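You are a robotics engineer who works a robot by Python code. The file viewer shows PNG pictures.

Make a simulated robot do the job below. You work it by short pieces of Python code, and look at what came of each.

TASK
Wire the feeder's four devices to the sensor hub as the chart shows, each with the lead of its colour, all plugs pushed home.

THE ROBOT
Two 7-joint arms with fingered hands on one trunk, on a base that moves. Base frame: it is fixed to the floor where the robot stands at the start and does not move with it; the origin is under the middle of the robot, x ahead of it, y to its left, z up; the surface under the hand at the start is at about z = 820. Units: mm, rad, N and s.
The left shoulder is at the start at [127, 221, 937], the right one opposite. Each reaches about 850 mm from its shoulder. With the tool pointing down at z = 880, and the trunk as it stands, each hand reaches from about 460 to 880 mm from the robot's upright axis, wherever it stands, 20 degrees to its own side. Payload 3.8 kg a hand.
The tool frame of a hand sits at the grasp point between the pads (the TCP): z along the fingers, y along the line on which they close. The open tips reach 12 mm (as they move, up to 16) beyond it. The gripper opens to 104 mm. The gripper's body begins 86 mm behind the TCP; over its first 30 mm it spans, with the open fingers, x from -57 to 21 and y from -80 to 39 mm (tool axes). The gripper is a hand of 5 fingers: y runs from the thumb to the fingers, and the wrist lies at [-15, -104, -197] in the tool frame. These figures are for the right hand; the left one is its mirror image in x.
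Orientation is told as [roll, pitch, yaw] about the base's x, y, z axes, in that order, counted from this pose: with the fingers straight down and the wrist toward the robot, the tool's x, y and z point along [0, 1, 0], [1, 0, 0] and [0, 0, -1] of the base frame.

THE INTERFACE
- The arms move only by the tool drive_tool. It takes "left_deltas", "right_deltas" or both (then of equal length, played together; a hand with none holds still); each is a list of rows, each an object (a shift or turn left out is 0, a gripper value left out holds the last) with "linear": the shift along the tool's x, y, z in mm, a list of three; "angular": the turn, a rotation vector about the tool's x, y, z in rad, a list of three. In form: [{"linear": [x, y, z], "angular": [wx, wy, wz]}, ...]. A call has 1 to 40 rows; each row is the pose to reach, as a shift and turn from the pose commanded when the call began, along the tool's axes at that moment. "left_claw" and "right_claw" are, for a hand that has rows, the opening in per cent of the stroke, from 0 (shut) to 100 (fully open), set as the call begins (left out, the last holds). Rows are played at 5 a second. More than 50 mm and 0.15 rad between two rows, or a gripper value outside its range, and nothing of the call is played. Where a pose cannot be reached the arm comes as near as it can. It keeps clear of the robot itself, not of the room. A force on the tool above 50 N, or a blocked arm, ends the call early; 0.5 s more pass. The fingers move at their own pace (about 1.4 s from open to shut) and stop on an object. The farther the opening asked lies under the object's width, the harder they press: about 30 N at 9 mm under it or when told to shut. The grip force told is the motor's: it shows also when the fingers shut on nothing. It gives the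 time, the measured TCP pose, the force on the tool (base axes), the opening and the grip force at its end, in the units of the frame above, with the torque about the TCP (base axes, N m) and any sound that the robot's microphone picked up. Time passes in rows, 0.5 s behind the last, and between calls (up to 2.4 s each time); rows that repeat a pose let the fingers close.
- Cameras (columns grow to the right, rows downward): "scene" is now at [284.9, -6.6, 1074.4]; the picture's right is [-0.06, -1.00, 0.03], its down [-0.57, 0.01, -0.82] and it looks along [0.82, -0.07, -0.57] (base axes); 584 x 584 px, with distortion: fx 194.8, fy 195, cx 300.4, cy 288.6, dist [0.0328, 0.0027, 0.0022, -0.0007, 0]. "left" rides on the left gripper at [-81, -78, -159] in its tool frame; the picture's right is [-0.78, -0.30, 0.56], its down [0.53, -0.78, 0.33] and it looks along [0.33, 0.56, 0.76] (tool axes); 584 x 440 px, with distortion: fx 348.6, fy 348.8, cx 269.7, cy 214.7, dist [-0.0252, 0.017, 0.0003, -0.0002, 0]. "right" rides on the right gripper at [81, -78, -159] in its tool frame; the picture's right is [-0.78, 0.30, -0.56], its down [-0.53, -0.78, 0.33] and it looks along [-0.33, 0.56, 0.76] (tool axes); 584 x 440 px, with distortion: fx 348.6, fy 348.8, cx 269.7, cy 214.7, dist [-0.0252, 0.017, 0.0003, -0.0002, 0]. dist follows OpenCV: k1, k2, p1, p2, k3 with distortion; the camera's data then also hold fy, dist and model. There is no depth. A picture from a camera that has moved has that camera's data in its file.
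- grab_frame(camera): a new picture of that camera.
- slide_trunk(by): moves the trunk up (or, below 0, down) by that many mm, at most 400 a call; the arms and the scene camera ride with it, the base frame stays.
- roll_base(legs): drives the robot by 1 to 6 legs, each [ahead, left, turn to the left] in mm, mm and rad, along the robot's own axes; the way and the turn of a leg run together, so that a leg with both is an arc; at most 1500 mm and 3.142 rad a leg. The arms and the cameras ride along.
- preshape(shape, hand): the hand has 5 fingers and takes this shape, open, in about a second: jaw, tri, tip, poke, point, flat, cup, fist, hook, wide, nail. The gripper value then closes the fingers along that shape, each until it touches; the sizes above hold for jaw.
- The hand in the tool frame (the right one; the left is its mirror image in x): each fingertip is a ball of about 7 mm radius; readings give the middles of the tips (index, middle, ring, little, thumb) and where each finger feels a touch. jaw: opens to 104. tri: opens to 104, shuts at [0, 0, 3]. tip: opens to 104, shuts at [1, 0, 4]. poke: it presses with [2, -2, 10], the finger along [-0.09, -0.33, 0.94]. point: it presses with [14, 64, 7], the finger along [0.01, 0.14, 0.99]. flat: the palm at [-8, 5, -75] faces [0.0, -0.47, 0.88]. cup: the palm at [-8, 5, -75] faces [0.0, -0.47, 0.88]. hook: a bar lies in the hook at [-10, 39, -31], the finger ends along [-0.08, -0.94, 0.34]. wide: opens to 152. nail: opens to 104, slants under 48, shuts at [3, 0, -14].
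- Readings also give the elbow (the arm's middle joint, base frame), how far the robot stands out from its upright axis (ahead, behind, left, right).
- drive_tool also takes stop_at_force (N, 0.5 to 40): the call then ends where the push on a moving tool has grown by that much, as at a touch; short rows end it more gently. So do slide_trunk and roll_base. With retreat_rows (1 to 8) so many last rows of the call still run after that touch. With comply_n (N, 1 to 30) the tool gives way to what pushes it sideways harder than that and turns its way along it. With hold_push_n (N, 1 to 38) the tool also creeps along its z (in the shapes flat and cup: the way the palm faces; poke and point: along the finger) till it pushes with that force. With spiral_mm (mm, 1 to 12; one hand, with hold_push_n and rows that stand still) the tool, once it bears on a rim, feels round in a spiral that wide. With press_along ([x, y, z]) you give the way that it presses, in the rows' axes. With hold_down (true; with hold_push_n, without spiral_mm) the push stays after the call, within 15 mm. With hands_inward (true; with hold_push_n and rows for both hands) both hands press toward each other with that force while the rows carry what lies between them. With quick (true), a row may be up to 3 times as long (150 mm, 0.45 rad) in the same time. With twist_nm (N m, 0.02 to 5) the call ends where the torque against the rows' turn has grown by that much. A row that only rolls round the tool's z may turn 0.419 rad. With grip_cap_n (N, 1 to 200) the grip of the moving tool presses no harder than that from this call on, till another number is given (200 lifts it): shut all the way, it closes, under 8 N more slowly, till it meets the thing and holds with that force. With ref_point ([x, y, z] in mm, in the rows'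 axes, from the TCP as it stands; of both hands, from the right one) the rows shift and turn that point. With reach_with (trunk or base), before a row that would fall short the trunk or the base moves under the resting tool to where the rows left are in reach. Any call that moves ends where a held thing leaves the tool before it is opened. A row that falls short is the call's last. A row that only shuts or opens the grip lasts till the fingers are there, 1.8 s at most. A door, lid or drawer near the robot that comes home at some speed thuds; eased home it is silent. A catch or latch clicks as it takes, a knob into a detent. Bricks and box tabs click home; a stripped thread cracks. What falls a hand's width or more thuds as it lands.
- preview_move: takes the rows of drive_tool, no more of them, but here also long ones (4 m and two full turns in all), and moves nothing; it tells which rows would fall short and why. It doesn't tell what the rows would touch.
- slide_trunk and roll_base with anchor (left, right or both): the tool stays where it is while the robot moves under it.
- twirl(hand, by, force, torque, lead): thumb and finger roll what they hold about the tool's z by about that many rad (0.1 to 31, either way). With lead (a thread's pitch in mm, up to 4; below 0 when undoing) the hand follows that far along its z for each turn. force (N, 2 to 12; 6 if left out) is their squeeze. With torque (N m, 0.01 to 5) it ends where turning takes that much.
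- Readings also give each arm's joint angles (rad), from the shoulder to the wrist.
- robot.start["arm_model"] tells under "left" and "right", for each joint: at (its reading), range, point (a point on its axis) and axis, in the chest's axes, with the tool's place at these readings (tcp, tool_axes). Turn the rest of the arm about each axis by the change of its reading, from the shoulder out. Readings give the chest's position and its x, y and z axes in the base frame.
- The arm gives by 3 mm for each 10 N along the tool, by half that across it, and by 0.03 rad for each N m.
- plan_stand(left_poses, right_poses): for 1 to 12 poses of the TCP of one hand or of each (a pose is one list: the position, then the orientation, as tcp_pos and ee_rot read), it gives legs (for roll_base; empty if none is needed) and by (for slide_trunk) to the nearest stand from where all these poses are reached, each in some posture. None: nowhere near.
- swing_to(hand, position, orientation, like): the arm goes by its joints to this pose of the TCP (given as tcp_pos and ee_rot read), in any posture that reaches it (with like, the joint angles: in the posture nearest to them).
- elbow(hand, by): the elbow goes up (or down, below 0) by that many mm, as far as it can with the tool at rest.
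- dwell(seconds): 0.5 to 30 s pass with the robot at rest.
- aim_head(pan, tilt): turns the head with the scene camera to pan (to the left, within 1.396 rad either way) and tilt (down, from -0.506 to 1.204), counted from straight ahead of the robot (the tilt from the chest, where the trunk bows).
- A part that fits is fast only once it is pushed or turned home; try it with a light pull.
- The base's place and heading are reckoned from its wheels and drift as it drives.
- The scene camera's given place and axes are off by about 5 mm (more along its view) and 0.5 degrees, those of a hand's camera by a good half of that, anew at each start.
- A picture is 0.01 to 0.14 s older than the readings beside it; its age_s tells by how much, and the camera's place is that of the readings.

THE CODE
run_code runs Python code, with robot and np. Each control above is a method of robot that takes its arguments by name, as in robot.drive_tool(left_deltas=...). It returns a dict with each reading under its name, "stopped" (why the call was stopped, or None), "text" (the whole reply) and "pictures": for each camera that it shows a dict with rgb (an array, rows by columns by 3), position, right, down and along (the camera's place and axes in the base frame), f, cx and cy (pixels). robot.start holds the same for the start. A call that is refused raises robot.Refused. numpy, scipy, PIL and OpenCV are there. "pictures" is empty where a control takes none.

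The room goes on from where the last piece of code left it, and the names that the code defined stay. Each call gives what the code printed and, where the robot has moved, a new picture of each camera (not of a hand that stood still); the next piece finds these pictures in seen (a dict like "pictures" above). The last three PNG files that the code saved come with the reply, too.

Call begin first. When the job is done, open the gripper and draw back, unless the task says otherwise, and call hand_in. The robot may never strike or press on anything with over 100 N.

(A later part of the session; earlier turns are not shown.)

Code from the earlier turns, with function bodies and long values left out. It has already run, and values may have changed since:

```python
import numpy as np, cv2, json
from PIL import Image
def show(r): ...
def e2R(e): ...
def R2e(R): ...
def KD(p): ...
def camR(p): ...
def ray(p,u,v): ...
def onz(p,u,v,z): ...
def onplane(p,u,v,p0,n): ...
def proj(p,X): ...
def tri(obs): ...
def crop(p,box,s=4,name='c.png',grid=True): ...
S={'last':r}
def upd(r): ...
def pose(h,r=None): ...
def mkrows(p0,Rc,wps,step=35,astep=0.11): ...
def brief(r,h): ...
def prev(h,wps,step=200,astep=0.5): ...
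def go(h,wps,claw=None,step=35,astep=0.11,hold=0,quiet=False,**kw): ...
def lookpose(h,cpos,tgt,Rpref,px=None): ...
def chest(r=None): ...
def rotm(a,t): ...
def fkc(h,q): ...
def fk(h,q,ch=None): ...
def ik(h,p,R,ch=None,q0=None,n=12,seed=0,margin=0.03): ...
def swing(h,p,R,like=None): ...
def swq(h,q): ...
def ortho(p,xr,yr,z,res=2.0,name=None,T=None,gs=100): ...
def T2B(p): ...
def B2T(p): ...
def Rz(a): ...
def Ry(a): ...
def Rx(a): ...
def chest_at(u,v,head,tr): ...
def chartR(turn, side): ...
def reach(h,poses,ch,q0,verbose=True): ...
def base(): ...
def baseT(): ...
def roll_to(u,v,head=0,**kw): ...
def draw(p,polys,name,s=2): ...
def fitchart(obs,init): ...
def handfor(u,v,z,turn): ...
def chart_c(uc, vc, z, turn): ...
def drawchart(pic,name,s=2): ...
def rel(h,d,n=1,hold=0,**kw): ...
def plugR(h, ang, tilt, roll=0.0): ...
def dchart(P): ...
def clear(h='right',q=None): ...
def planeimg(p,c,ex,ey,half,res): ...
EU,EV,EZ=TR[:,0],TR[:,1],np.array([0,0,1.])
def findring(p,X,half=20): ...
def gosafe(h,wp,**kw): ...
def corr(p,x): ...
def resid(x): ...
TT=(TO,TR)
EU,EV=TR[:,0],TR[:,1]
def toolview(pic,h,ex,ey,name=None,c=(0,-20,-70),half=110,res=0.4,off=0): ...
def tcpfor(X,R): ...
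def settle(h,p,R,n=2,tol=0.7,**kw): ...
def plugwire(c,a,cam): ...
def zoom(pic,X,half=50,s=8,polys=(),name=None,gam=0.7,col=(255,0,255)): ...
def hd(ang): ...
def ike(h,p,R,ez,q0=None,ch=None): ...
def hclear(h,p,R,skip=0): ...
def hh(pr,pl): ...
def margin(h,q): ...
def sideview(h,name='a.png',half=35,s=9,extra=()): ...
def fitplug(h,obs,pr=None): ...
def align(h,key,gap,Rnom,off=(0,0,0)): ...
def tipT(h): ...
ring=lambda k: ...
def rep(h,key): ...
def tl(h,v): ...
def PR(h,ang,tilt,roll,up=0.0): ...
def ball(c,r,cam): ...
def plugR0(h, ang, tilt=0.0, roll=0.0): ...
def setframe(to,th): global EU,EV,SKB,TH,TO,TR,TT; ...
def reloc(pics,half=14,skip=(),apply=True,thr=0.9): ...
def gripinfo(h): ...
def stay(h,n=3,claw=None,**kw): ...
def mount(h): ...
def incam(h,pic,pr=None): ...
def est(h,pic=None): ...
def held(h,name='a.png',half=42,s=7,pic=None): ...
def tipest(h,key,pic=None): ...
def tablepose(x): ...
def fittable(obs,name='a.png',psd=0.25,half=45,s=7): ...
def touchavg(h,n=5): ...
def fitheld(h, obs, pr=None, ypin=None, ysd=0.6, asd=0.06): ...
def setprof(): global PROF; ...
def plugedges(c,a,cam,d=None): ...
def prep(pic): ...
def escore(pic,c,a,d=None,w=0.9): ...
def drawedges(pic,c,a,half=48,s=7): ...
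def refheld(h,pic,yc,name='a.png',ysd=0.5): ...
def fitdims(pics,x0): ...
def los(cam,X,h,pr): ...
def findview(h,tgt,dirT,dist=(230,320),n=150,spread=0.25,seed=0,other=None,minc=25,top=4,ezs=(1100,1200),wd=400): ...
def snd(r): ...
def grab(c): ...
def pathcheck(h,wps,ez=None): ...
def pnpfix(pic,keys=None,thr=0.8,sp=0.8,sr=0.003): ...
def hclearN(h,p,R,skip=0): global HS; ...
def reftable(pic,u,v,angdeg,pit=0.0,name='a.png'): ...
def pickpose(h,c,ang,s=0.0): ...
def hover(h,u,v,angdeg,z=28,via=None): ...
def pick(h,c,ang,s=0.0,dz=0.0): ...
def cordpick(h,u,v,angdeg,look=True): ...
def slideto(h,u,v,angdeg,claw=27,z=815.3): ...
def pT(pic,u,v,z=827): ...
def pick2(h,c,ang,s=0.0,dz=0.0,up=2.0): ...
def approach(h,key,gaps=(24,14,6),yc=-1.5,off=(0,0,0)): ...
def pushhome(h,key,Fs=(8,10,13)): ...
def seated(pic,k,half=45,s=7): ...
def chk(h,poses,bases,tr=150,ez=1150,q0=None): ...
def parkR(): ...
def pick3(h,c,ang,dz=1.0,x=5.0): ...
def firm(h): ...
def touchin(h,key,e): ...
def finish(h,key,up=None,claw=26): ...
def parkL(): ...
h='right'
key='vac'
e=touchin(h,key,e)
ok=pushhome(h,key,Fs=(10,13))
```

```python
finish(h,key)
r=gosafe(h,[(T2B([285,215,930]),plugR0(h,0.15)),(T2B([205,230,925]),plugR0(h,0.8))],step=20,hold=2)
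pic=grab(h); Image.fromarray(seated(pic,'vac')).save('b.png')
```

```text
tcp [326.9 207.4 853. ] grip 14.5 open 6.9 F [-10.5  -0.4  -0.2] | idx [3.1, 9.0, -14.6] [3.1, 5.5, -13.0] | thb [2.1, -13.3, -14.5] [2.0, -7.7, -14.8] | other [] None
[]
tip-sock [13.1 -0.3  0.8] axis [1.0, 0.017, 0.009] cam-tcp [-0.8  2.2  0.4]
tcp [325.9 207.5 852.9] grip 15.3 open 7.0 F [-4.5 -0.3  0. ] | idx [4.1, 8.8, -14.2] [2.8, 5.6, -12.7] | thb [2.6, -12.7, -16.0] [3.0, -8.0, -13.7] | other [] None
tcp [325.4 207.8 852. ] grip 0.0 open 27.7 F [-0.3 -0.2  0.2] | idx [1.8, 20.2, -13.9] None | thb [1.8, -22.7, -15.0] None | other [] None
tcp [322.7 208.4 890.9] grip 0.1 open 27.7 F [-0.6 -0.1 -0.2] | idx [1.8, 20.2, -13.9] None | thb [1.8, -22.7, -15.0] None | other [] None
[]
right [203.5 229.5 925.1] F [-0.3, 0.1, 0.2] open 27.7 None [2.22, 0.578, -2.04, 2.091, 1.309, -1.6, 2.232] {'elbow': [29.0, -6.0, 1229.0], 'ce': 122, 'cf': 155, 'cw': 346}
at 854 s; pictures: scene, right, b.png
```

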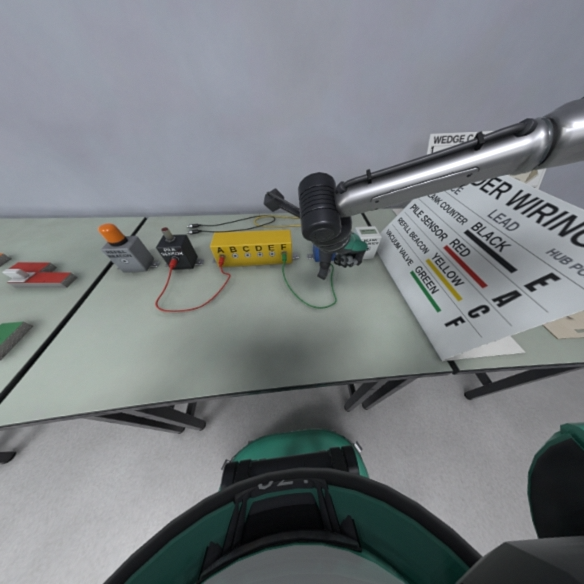

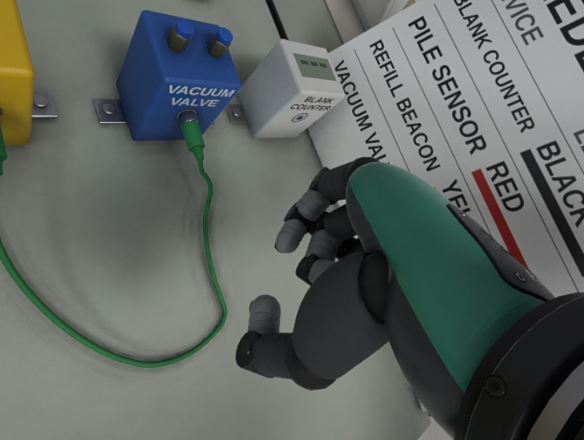

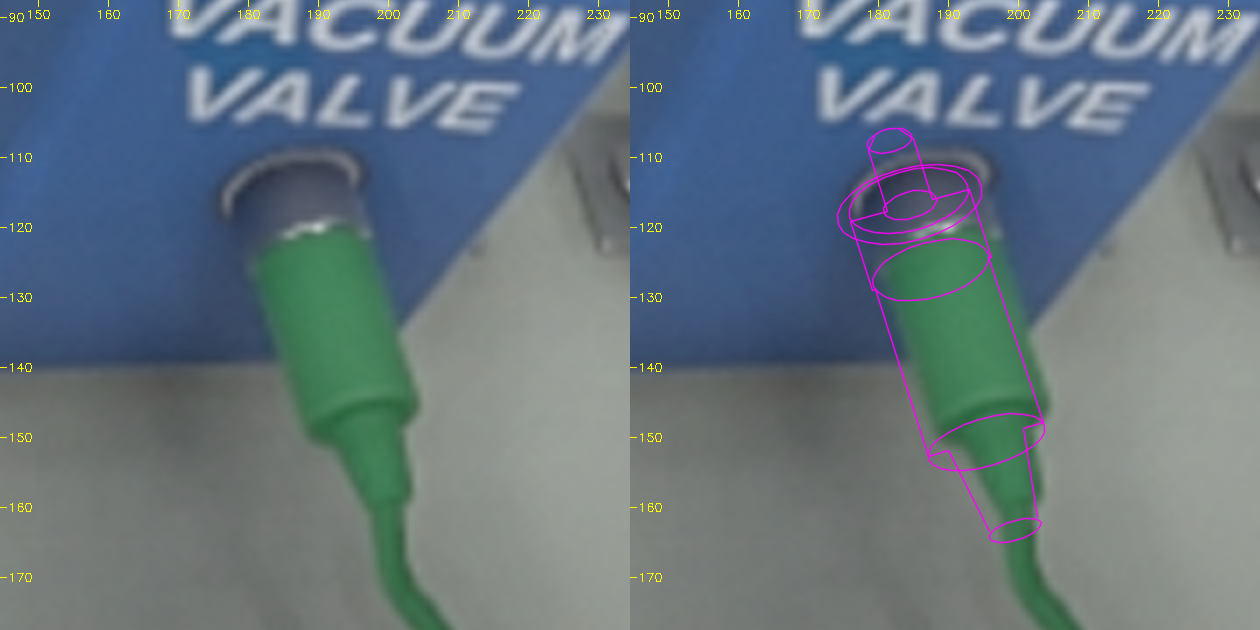

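```python
r=gosafe(h,[(T2B([190,260,1090]),plugR0(h,1.2))],step=30)
r=roll_to(-262,428); r=roll_to(-178,428); print(clear())
r=upd(robot.slide_trunk(by=-(S['last']['chest position'][2]-1050))); print(r['stopped'],B2T(r['chest position']),B2T(r['right_tcp_pos']),B2T(r['left_tcp_pos']),clear())
r=gosafe(h,[(T2B([210,400,980]),plugR0(h,1.2))],step=30,hold=2)
pic=grab(h); reloc([pic],skip=('A','pile','F','vac'),thr=0.85)
wps=[(T2B([300,400,1030]),plugR0(h,1.4)),(T2B([500,370,960]),plugR0(h,1.6))]
pathcheck(h,wps); r=gosafe(h,wps,step=30,hold=2)
pB=grab(h); ortho(pB,(480,680),(280,560),822,res=0.3,name='a.png',T=TT,gs=20);
```

```text
right [ 192.8  260.1 1090.8] F [0.1, -0.5, -0.6] open 27.7 None [2.482, 0.663, -1.791, 2.047, 1.55, -1.62, 1.679] {'elbow': [-19.0, -26.0, 1281.0], 'ce': 154, 'cf': 187, 'cw': 421}
base [-257.5  432.2    0. ] 0.002 None [520.0, 351.0, 566.0, 441.0]
base [-185.3  428.1    0. ] 0.002 None [521.0, 381.0, 567.0, 440.0]
{'elbow': [66.0, 49.0, 1281.0], 'ce': 197, 'cf': 230, 'cw': 486}
None [-129.8  428.  1038.1] [ 274.2  334.8 1018.4] [ 269.4  827.4 1106.7] {'elbow': [143.0, 51.0, 1110.0], 'ce': 104, 'cf': 137, 'cw': 451}
right [210.4 400.7 976.1] F [0.1, 0.7, -0.8] open 27.7 None [2.37, 0.482, -1.485, 2.222, 1.562, -1.873, 2.042] {'elbow': [143.0, 96.0, 1167.0], 'ce': 171, 'cf': 204, 'cw': 485}
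reloc ['E', 'D', 'C', 'B'] [ 1.6 -3.1] 0.0003 rms 0.11
{'hub': 69, 'ik': np.float64(-0.0)} [2.4, 0.37, -2.01, 1.32, 1.6, -1.07, 0.94]
right [499.6 369.2 960.4] F [-0.4, -0.3, -0.2] open 27.7 None [2.189, 0.421, -1.679, 1.311, 1.356, -1.265, 0.916] {'elbow': [171.0, 116.0, 1117.0], 'ce': 164, 'cf': 197, 'cw': 414}
at 866 s; pictures: scene, right, left, a.png
```

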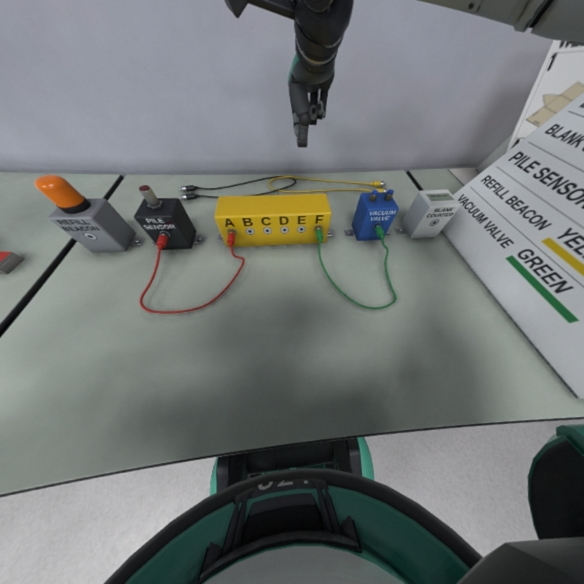

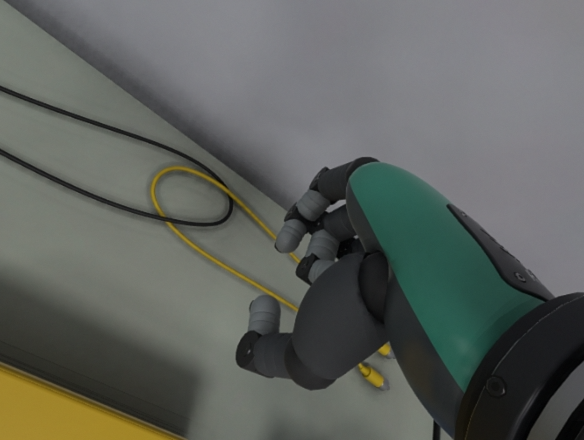

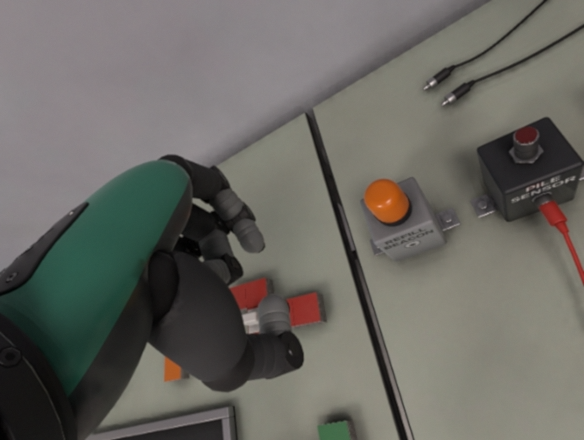

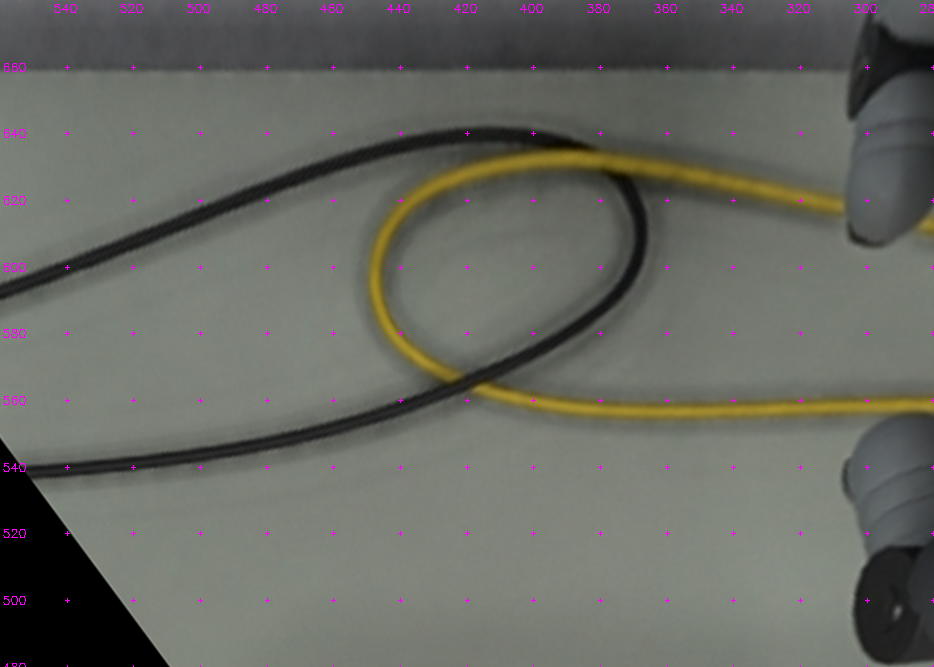

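```python
for (u,v,a) in [(585,382,127),(585,382,115),(580,389,115),(580,389,105)]:
    p,R=pickpose(h,T2B([u,v,827]),np.radians(a)); print(u,v,a,hclearN(h,p,R,2))
    wps=[(p+[0,0,60],R),(p-[0,0,3],R)]; pathcheck(h,wps,ez=1000); prev(h,wps)
```

```text
585 382 127 {'table': (0, 2), 'wall': (22, 14), 'hub': (70, 23)}
{'hub': 68, 'wall': 22, 'table': -9, 'ik': np.float64(-0.0)} [1.72, 0.11, -1.21, 0.54, 1.38, -1.0, -0.3]
every row is in reach
right fingertips at the last pose, as now bent (base frame): [[1037.0, 146.0, 824.0], [1026.0, 121.0, 857.0], [1035.0, 107.0, 866.0], [1042.0, 98.0, 872.0], [1006.0, 116.0, 825.0]]
585 382 115 {'table': (0, 2), 'wall': (28, 14), 'hub': (74, 23)}
{'hub': 72, 'wall': 28, 'table': -9, 'ik': np.float64(-0.0)} [1.73, 0.18, -1.33, 0.71, 1.27, -0.97, 0.09]
every row is in reach
right fingertips at the last pose, as now bent (base frame): [[1040.0, 142.0, 824.0], [1024.0, 120.0, 857.0], [1029.0, 104.0, 866.0], [1034.0, 94.0, 872.0], [1003.0, 120.0, 825.0]]
580 389 115 {'table': (0, 2), 'wall': (33, 14), 'hub': (71, 23)}
{'hub': 69, 'wall': 33, 'table': -9, 'ik': np.float64(-0.0)} [1.74, 0.19, -1.35, 0.75, 1.26, -0.97, 0.13]
every row is in reach
right fingertips at the last pose, as now bent (base frame): [[1034.0, 149.0, 824.0], [1018.0, 126.0, 857.0], [1024.0, 111.0, 866.0], [1028.0, 101.0, 872.0], [997.0, 127.0, 825.0]]
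580 389 105 {'table': (0, 2), 'wall': (37, 3), 'hub': (77, 23)}
{'hub': 74, 'wall': 40, 'table': -9, 'ik': np.float64(-0.0)} [1.74, 0.19, -1.37, 0.81, 1.12, -1.01, 0.41]
every row is in reach
right fingertips at the last pose, as now bent (base frame): [[1036.0, 145.0, 824.0], [1016.0, 126.0, 857.0], [1019.0, 110.0, 866.0], [1022.0, 99.0, 872.0], [995.0, 130.0, 825.0]]
at 866 s; pictures: scene
```

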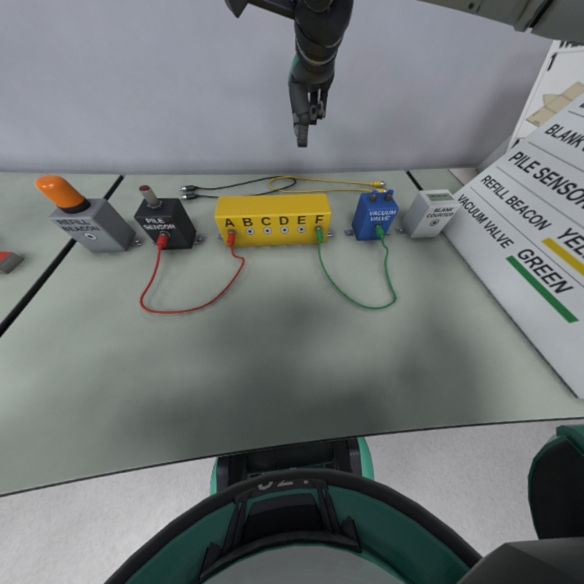

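```python
p,R=pickpose(h,T2B([583,384,827]),np.radians(120))
r=gosafe(h,[(p+[0,0,80]-EU*25,R),(p+[0,0,35],R)],step=15,astep=0.07,claw=22,hold=1,stop_at_force=5)
pB=grab(h); im=ortho(pB,(520,680),(320,480),823,res=0.22,T=TT,gs=20,name='a.png')
```

```text
right [585.5 381.2 848.1] F [0.5, 0.1, -0.4] open 23.3 None [1.874, 0.171, -1.548, 0.658, 1.59, -0.956, -0.047] {'elbow': [198.0, 189.0, 1037.0], 'ce': 188, 'cf': 221, 'cw': 332}
at 872 s; pictures: scene, right, a.png
```

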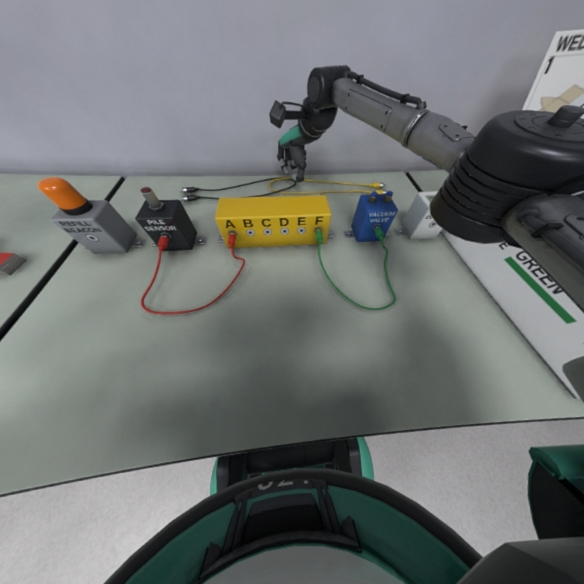

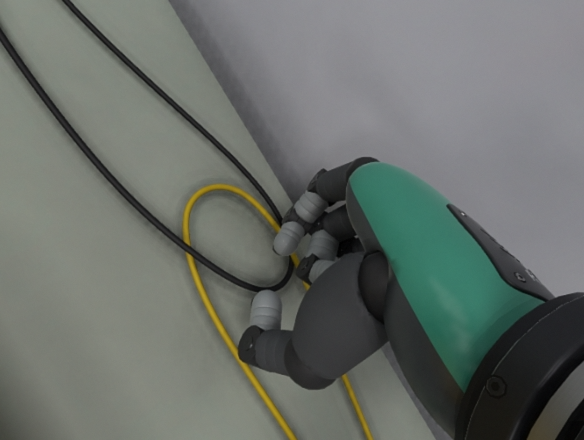

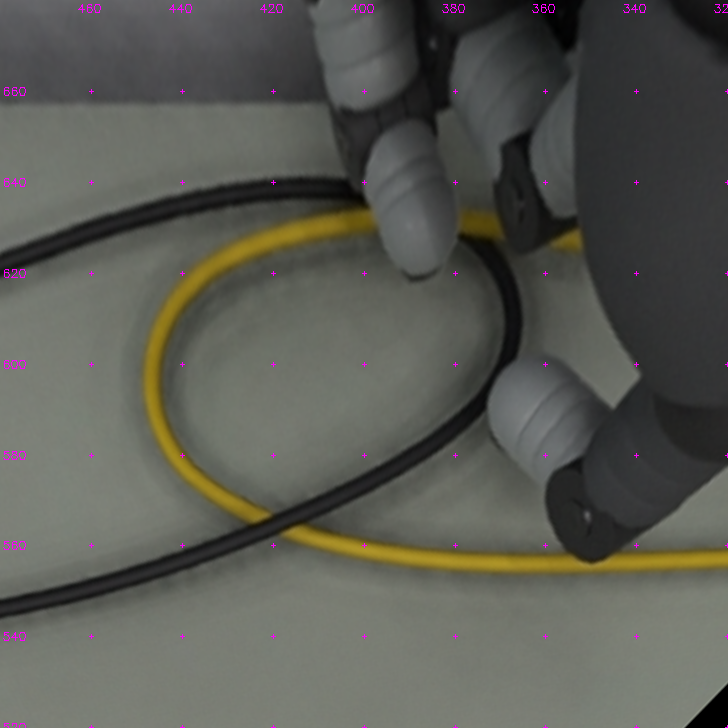

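```python
cordpick(h,584,383.5,120)
rel(h,EZ*25-EU*10,4,1); gripinfo(h)
stay(h,5,claw=0,grip_cap_n=15); gripinfo(h)
pic=grab(h); Image.fromarray(zoom(pic,pose(h)[0]+EZ*12,70,6)).save('a.png')
```

```text
tcp [583.8 382.8 812.9] grip 0.0 open 23.7 F [0.  0.5 2. ] | idx [3.1, 18.3, -14.0] None | thb [1.6, -19.4, -14.3] None | other [] stopped in row 8 (right hand): the force on the tool changed by as muc
tcp [584.3 382.6 813.1] grip 5.2 open 0.0 F [ 0.2 -0.1  2.7] | idx [5.4, 3.1, -13.5] [7.3, 7.8, -6.1] | thb [2.9, -10.5, -14.5] None | other [] None
tcp [585.2 381.8 825.8] grip 4.7 open 0.0 F [ 0.1  0.1 -0.5] | idx [5.4, 3.1, -13.5] None | thb [2.9, -10.5, -14.5] None | other [] None
tcp [575.1 383.5 849.8] grip 4.9 open 0.0 F [-0.2 -0.3 -0.4] | idx [5.4, 3.1, -13.5] None | thb [2.9, -10.5, -14.5] None | other [] None
tcp [575.3 383.2 849.7] grip 14.8 open 0.0 F [0.1 0.2 0.1] | idx [3.8, 3.3, -13.8] None | thb [3.4, -8.9, -15.5] None | other [] None
at 881 s; pictures: scene, right, a.png
```

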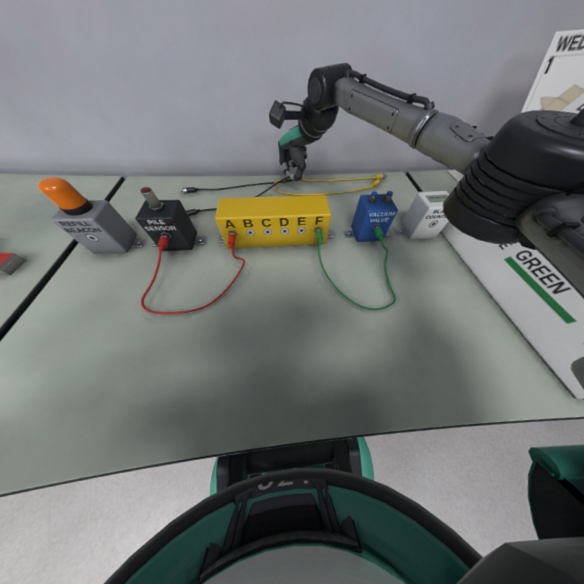

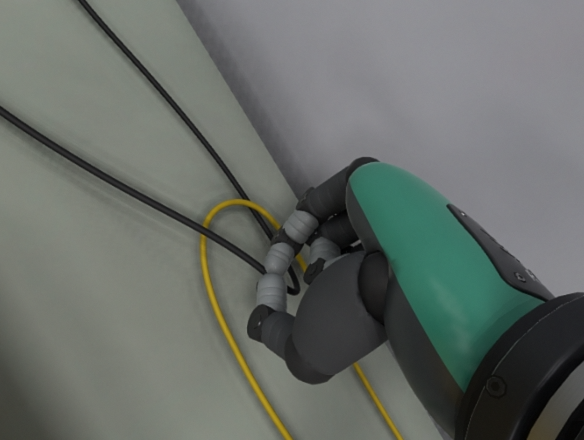

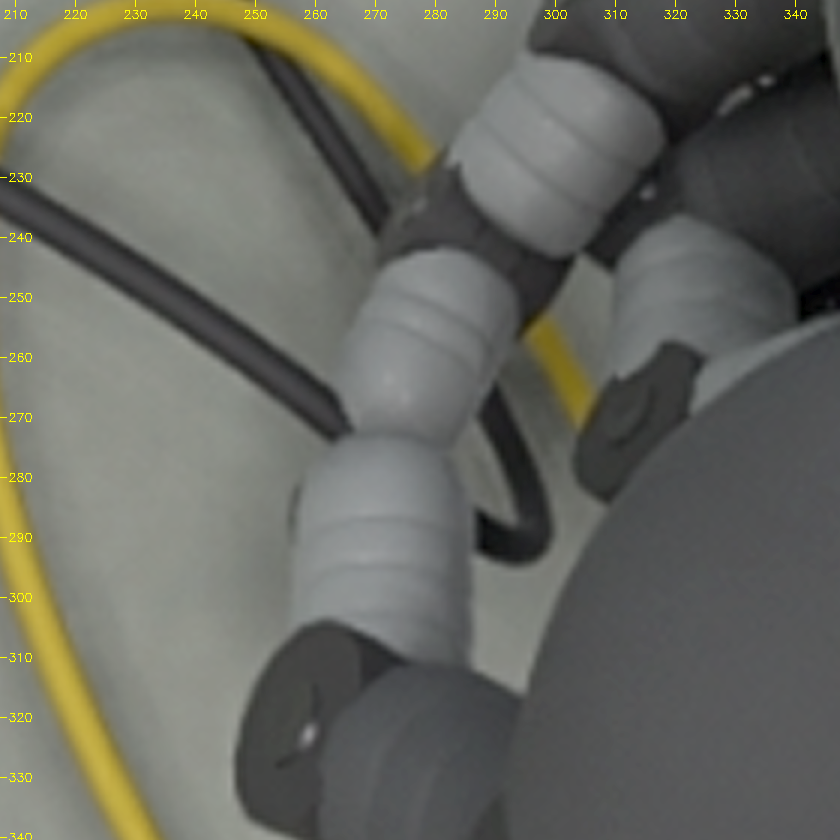

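```python
wps=[(T2B([545,375,920]),plugR0(h,1.9)),(T2B([520,350,1020]),plugR0(h,1.7))]
r=gosafe(h,wps,step=7,astep=0.04,hold=1); gripinfo(h)
upd(robot.aim_head(pan=0,tilt=0.4)); ps=grab('scene'); crop(ps,(170,140,430,320),4,'a.png')
```

```text
right [ 519.9  349.6 1021. ] F [-1.7, -0.1, 0.4] open 0.0 None [2.208, 0.398, -1.571, 1.129, 1.433, -1.302, 0.637] {'elbow': [168.0, 123.0, 1128.0], 'ce': 176, 'cf': 209, 'cw': 417}
tcp [ 519.9  349.6 1021. ] grip 14.6 open 0.0 F [-1.7  0.1  0.4] | idx [3.8, 3.3, -13.8] None | thb [3.4, -8.9, -15.5] None | other [] None
at 890 s; pictures: scene, right, a.png
```

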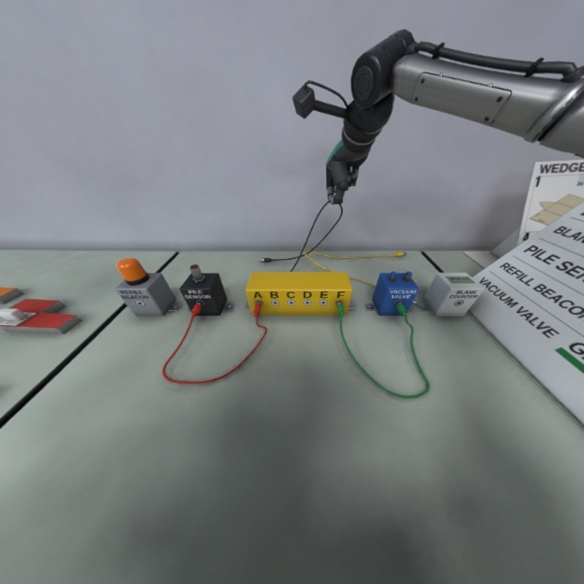

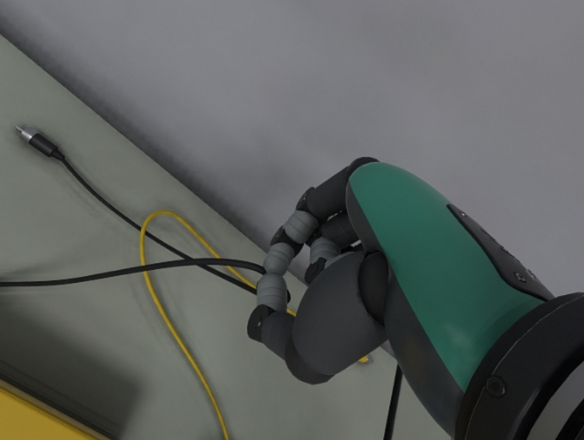

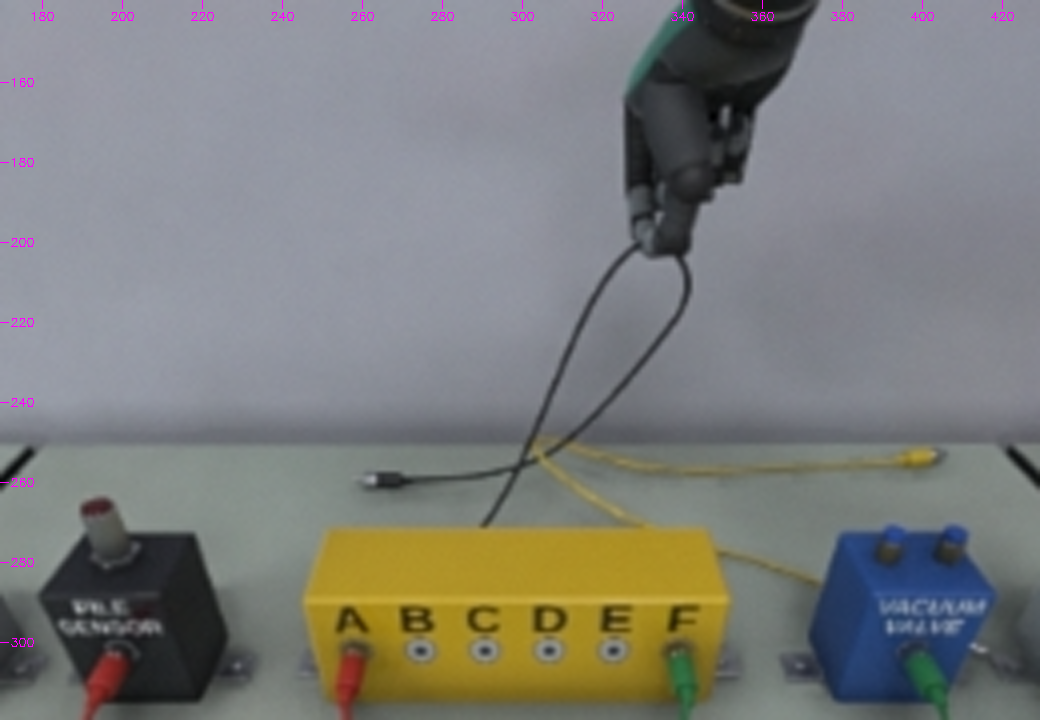

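```python
wps=[(T2B([530,380,1130]),plugR0(h,1.6))]
r=gosafe(h,wps,step=6,astep=0.04,hold=1); gripinfo(h)
ps=grab('scene'); crop(ps,(170,100,430,320),4,'a.png')
```

```text
right [ 527.8  379.2 1130.4] F [-0.3, -0.1, -1.1] open 0.0 None [2.356, -0.003, -1.487, 0.469, 1.44, -1.471, 0.454] {'elbow': [160.0, 240.0, 1174.0], 'ce': 299, 'cf': 332, 'cw': 507}
tcp [ 527.8  379.2 1130.4] grip 15.1 open 0.0 F [-0.3 -0.1 -1.1] | idx [3.8, 3.3, -13.8] None | thb [3.4, -8.9, -15.5] None | other [] None
at 897 s; pictures: scene, right, a.png
```

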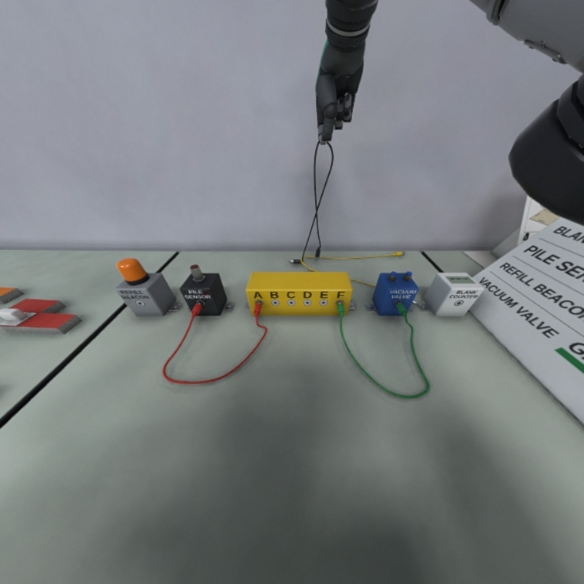

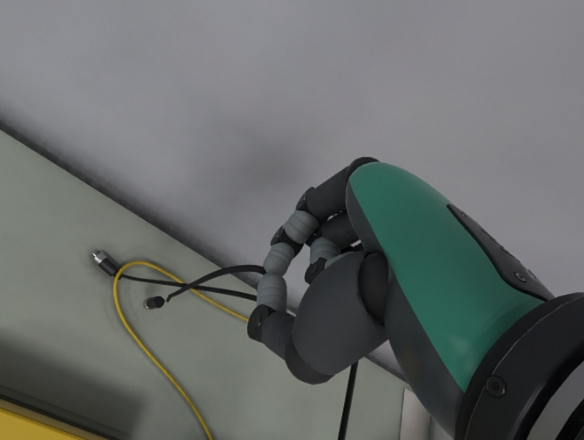

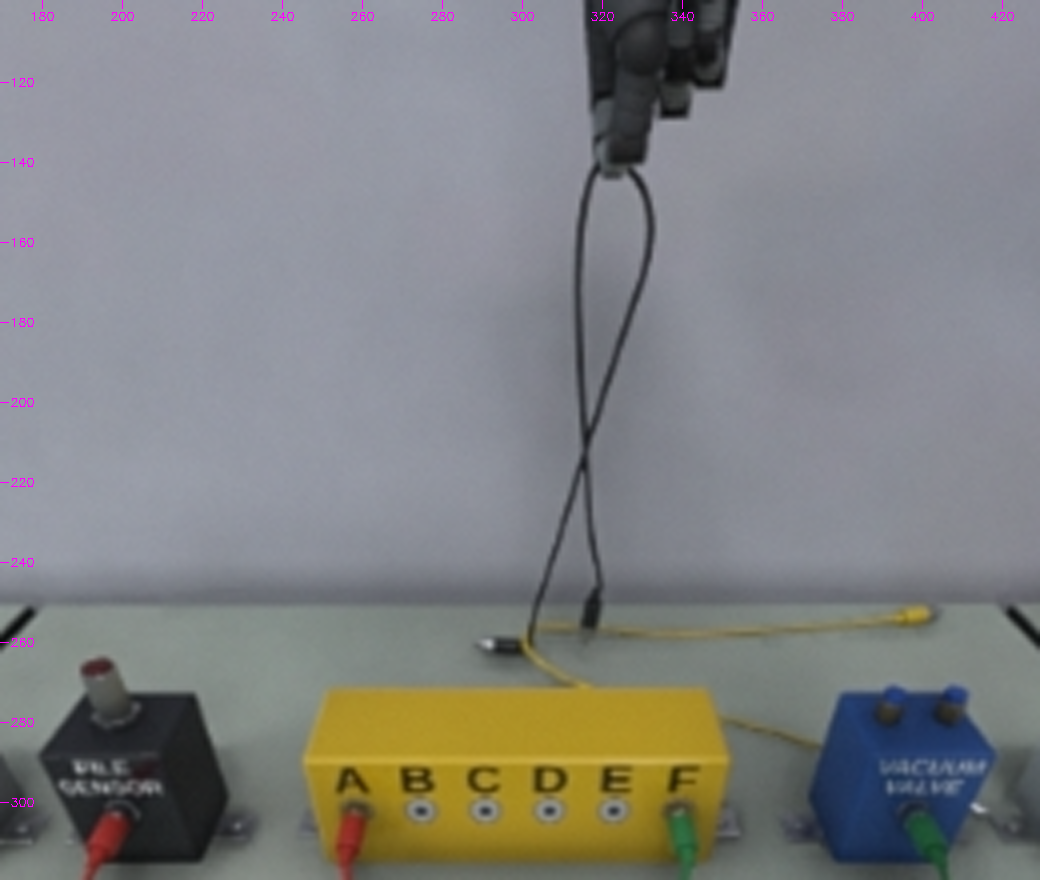

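```python
r=gosafe(h,[(T2B([490,370,1130]),plugR0(h,1.6))],step=5,hold=1)
r=upd(robot.slide_trunk(by=45,stop_at_force=8)); print(r['stopped'],B2T(r['chest position']),B2T(r['right_tcp_pos']))
ps=grab('scene'); a1=zoom(ps,T2B([540,400,880]),60,6)
r=upd(robot.slide_trunk(by=50,stop_at_force=8)); print(r['stopped'],B2T(r['chest position']),B2T(r['right_tcp_pos']))
ps=grab('scene'); a2=zoom(ps,T2B([540,400,880]),60,6); Image.fromarray(np.hstack([a1,a2])).save('a.png')
```

```text
right [ 491.3  371.3 1130.5] F [-0.1, 0.2, -0.3] open 0.0 None [2.374, 0.241, -1.51, 0.922, 1.47, -1.504, 0.658] {'elbow': [155.0, 168.0, 1180.0], 'ce': 240, 'cf': 273, 'cw': 497}
None [-153.2  429.7 1093.5] [ 490.3  370.4 1172. ]
None [-171.8  430.2 1142.8] [ 491.9  371.6 1225.1]
at 909 s; pictures: scene, right, left, a.png
```

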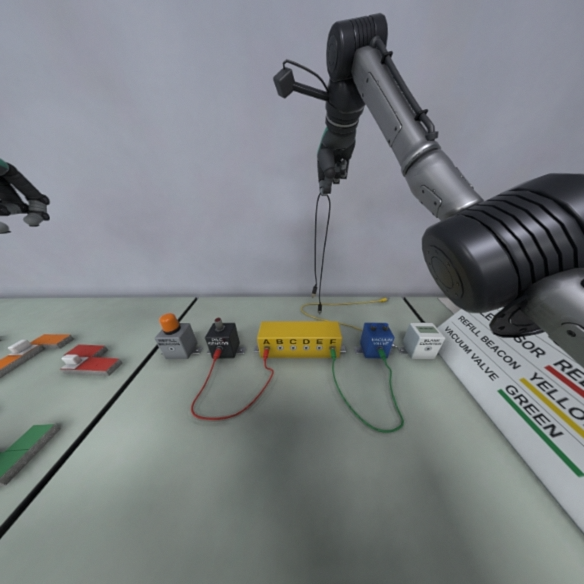

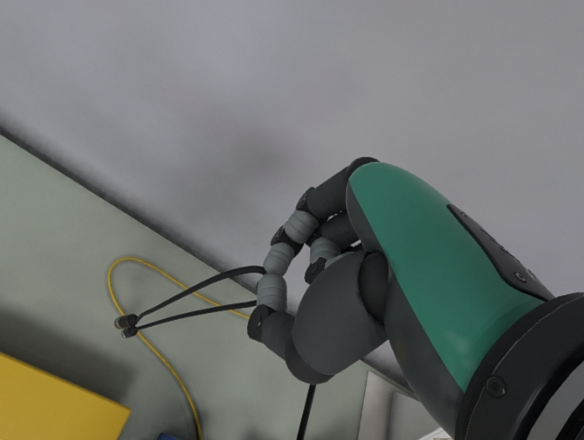

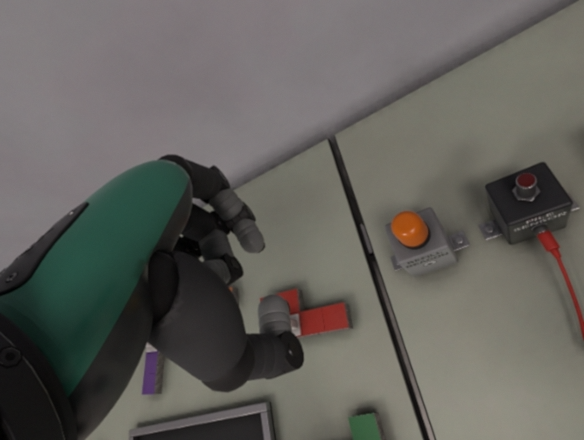

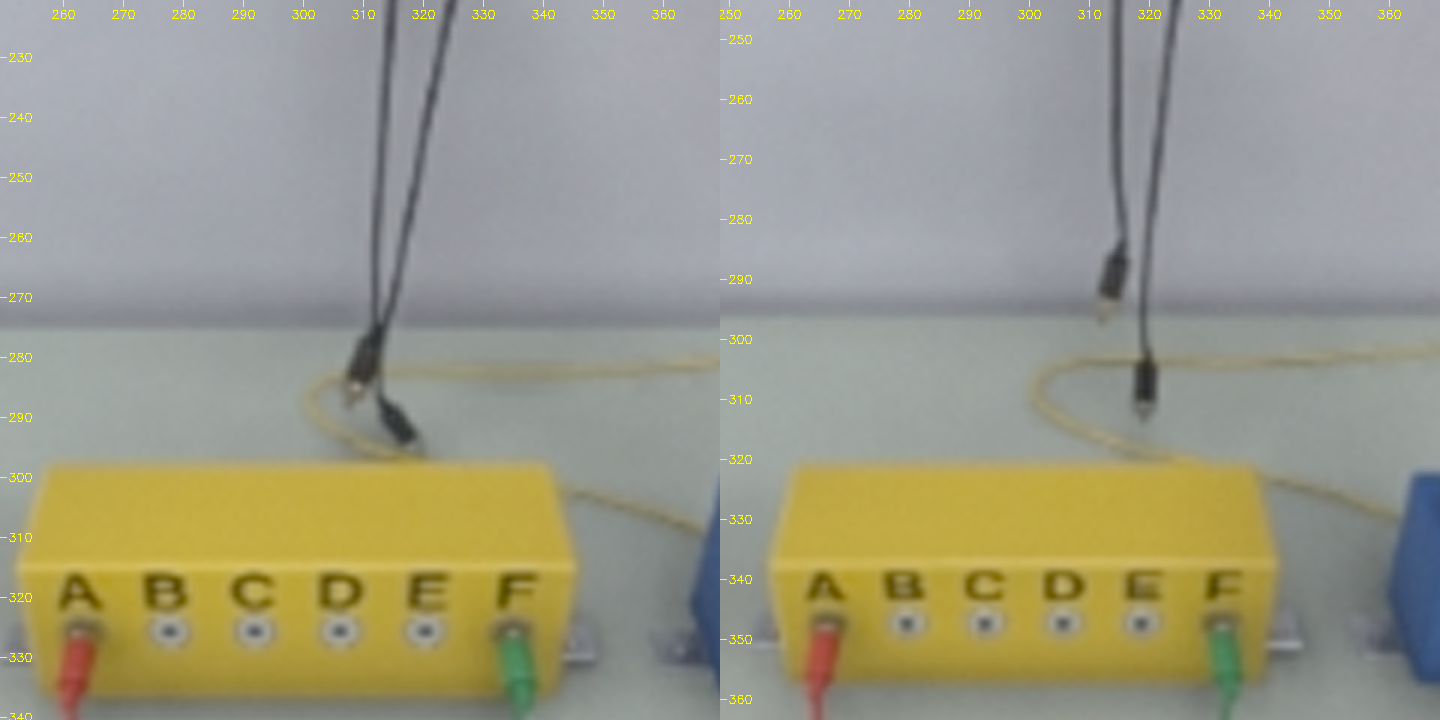

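```python
o,d=ray(ps,319,313.5); X=B2T(o+d*((490-B2T(o)[0])/(d@EU))); o,d=ray(ps,312.5,297); X2=B2T(o+d*((490-B2T(o)[0])/(d@EU))); print(X,X2,clear())
need=918-X[2]; print(need)
r=gosafe(h,[(T2B([465,400,1225]),plugR0(h,1.6))],step=5,hold=1)
r=upd(robot.slide_trunk(by=float(need),stop_at_force=8)); print(r['stopped'],B2T(r['chest position']),B2T(r['right_tcp_pos']),clear())
z=B2T(r['right_tcp_pos'])[2]
r=gosafe(h,[(T2B([420,410,z]),plugR0(h,1.6))],step=6,hold=1)
ps=grab('scene'); Image.fromarray(zoom(ps,T2B([420,400,950]),70,6)).save('a.png')
```

```text
[490.  369.6 880. ] [490.  393.4 946.2] {'elbow': [147.0, 246.0, 1221.0], 'ce': 328, 'cf': 361, 'cw': 546}
37.998762390652246
right [ 464.7  400.8 1224.7] F [-0.6, -0.6, -0.4] open 0.0 None [1.908, -0.016, -0.723, 0.81, 0.656, -1.749, 0.503] {'elbow': [150.0, 233.0, 1216.0], 'ce': 315, 'cf': 348, 'cw': 571}
None [-184.9  429.3 1185.5] [ 464.9  399.1 1263.3] {'elbow': [135.0, 259.0, 1253.0], 'ce': 355, 'cf': 388, 'cw': 592}
right [ 420.1  408.2 1263.1] F [-0.2, 0.5, -0.5] open 0.0 None [1.794, 0.009, -0.686, 1.028, 0.63, -1.874, 0.581] {'elbow': [144.0, 225.0, 1235.0], 'ce': 317, 'cf': 350, 'cw': 602}
at 919 s; pictures: scene, right, left, a.png
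```

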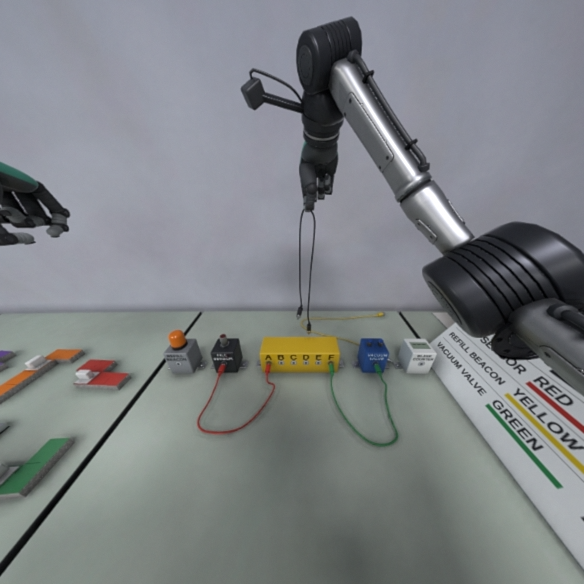

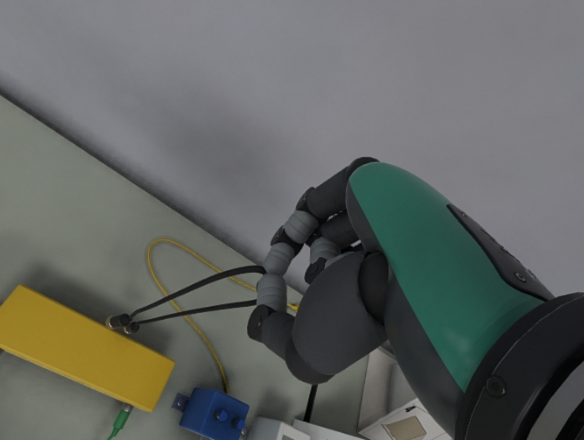

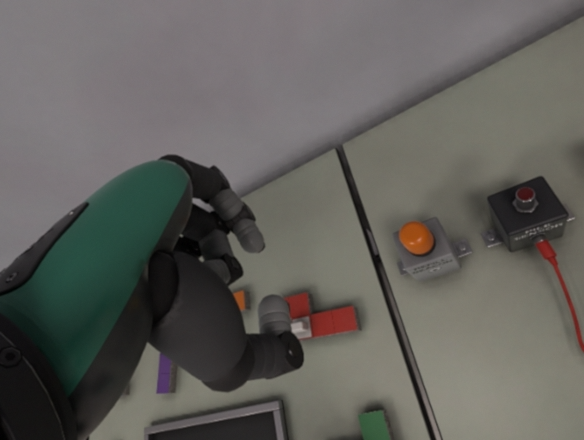

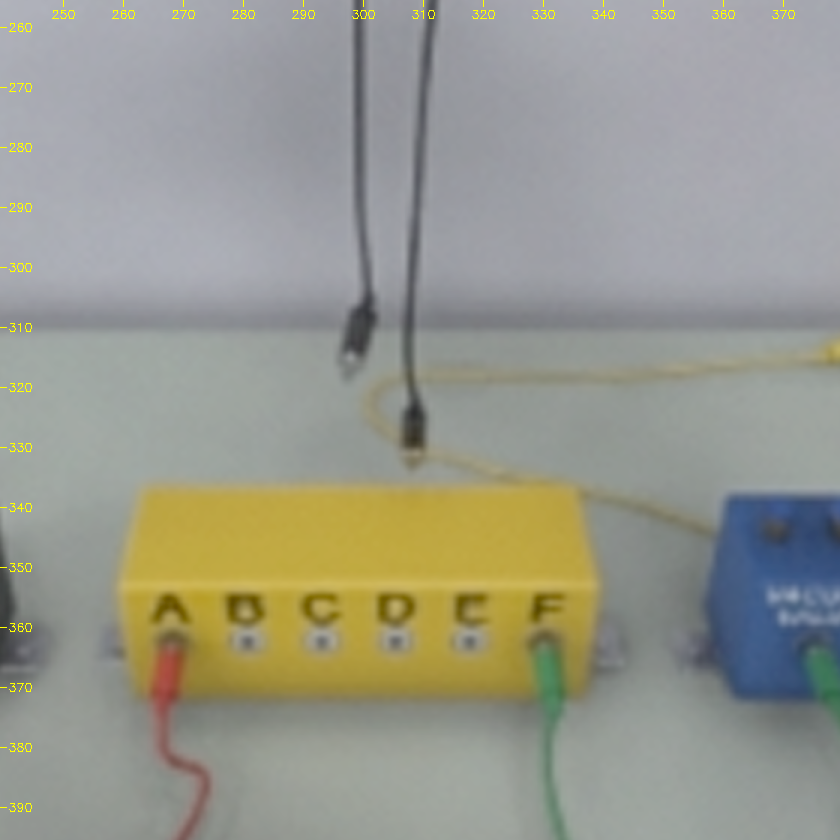

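```python
r=roll_to(-335,440,stop_at_force=8); print(B2T(r['right_tcp_pos']),clear())
r=upd(robot.slide_trunk(by=-55,stop_at_force=8)); print(r['stopped'],B2T(r['chest position']),B2T(r['right_tcp_pos']),clear())
lay=[((270,435,1175),1.55),((255,435,1150),1.55),((190,435,1105),1.5),((140,430,1055),1.4),((90,400,1000),1.25),((75,330,950),1.1),((70,250,890),0.9),((70,200,840),0.8)]
LW=[(T2B(p),plugR0(h,a)) for p,a in lay]
pathcheck(h,LW); prev(h,LW);
```

```text
base [-332.7  440.3   -0. ] -0.001 None [654.0, 386.0, 551.0, 346.0]
[ 272.   420.2 1262.9] {'elbow': [-3.0, 237.0, 1235.0], 'ce': 327, 'cf': 360, 'cw': 611}
None [-312.8  440.8 1126. ] [ 271.5  420.  1207.6] {'elbow': [15.0, 260.0, 1151.0], 'ce': 306, 'cf': 339, 'cw': 580}
{'ik': np.float64(-0.0), 'table': 7} [2.05, 1.1, -2.19, 2.43, 0.84, -1.59, 2.18]
every row is in reach
right fingertips at the last pose, as now bent (base frame): [[530.0, -99.0, 854.0], [518.0, -106.0, 899.0], [506.0, -118.0, 905.0], [497.0, -125.0, 910.0], [520.0, -92.0, 855.0]]
at 930 s; pictures: scene, right, left
```

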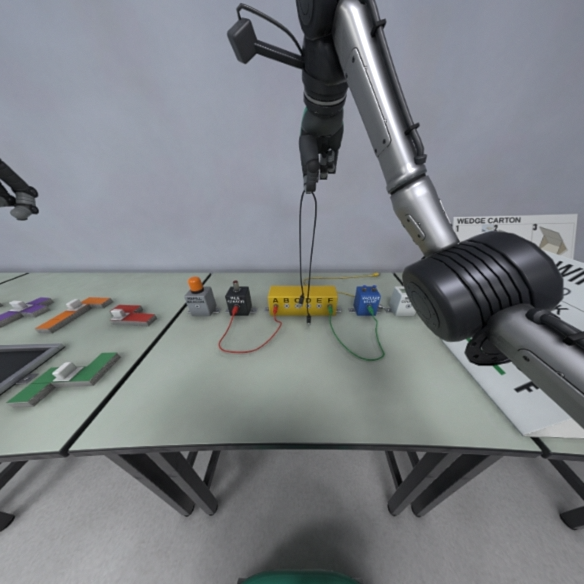

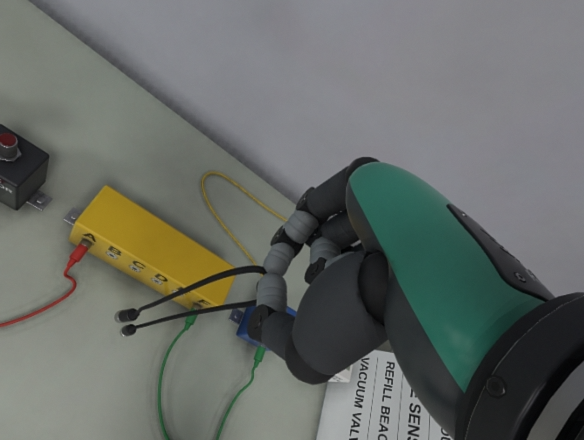

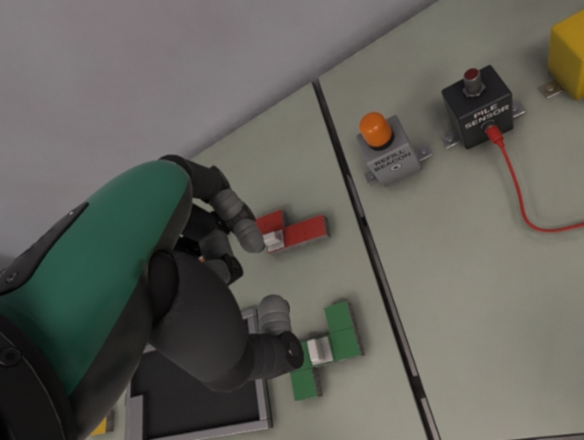

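```python
r=gosafe(h,LW[:1],step=7,astep=0.04)
r=upd(robot.elbow(hand='right',by=110)); print(r['stopped'],clear(),r['right_joint angles'])
r=gosafe(h,LW[1:4],step=6,astep=0.04,hold=1)
upd(robot.aim_head(pan=0,tilt=0.65)); ps=grab('scene'); crop(ps,(170,130,430,370),4,'a.png')
```

```text
right [ 270.7  433.7 1175.1] F [-0.7, -0.2, -0.1] open 0.0 None [1.724, -0.019, -0.635, 1.199, 0.511, -1.958, 0.661] {'elbow': [18.0, 243.0, 1138.0], 'ce': 285, 'cf': 318, 'cw': 580}
None {'elbow': [-10.0, 176.0, 1242.0], 'ce': 278, 'cf': 311, 'cw': 580} [2.185, 0.25, -1.419, 1.196, 1.339, -1.599, 0.949]
right [ 139.3  431.1 1055.4] F [-0.3, 0.4, 0.3] open 0.0 None [2.084, 0.478, -1.492, 1.951, 1.285, -1.714, 1.59] {'elbow': [-16.0, 112.0, 1209.0], 'ce': 207, 'cf': 240, 'cw': 533}
at 945 s; pictures: scene, right, a.png
```

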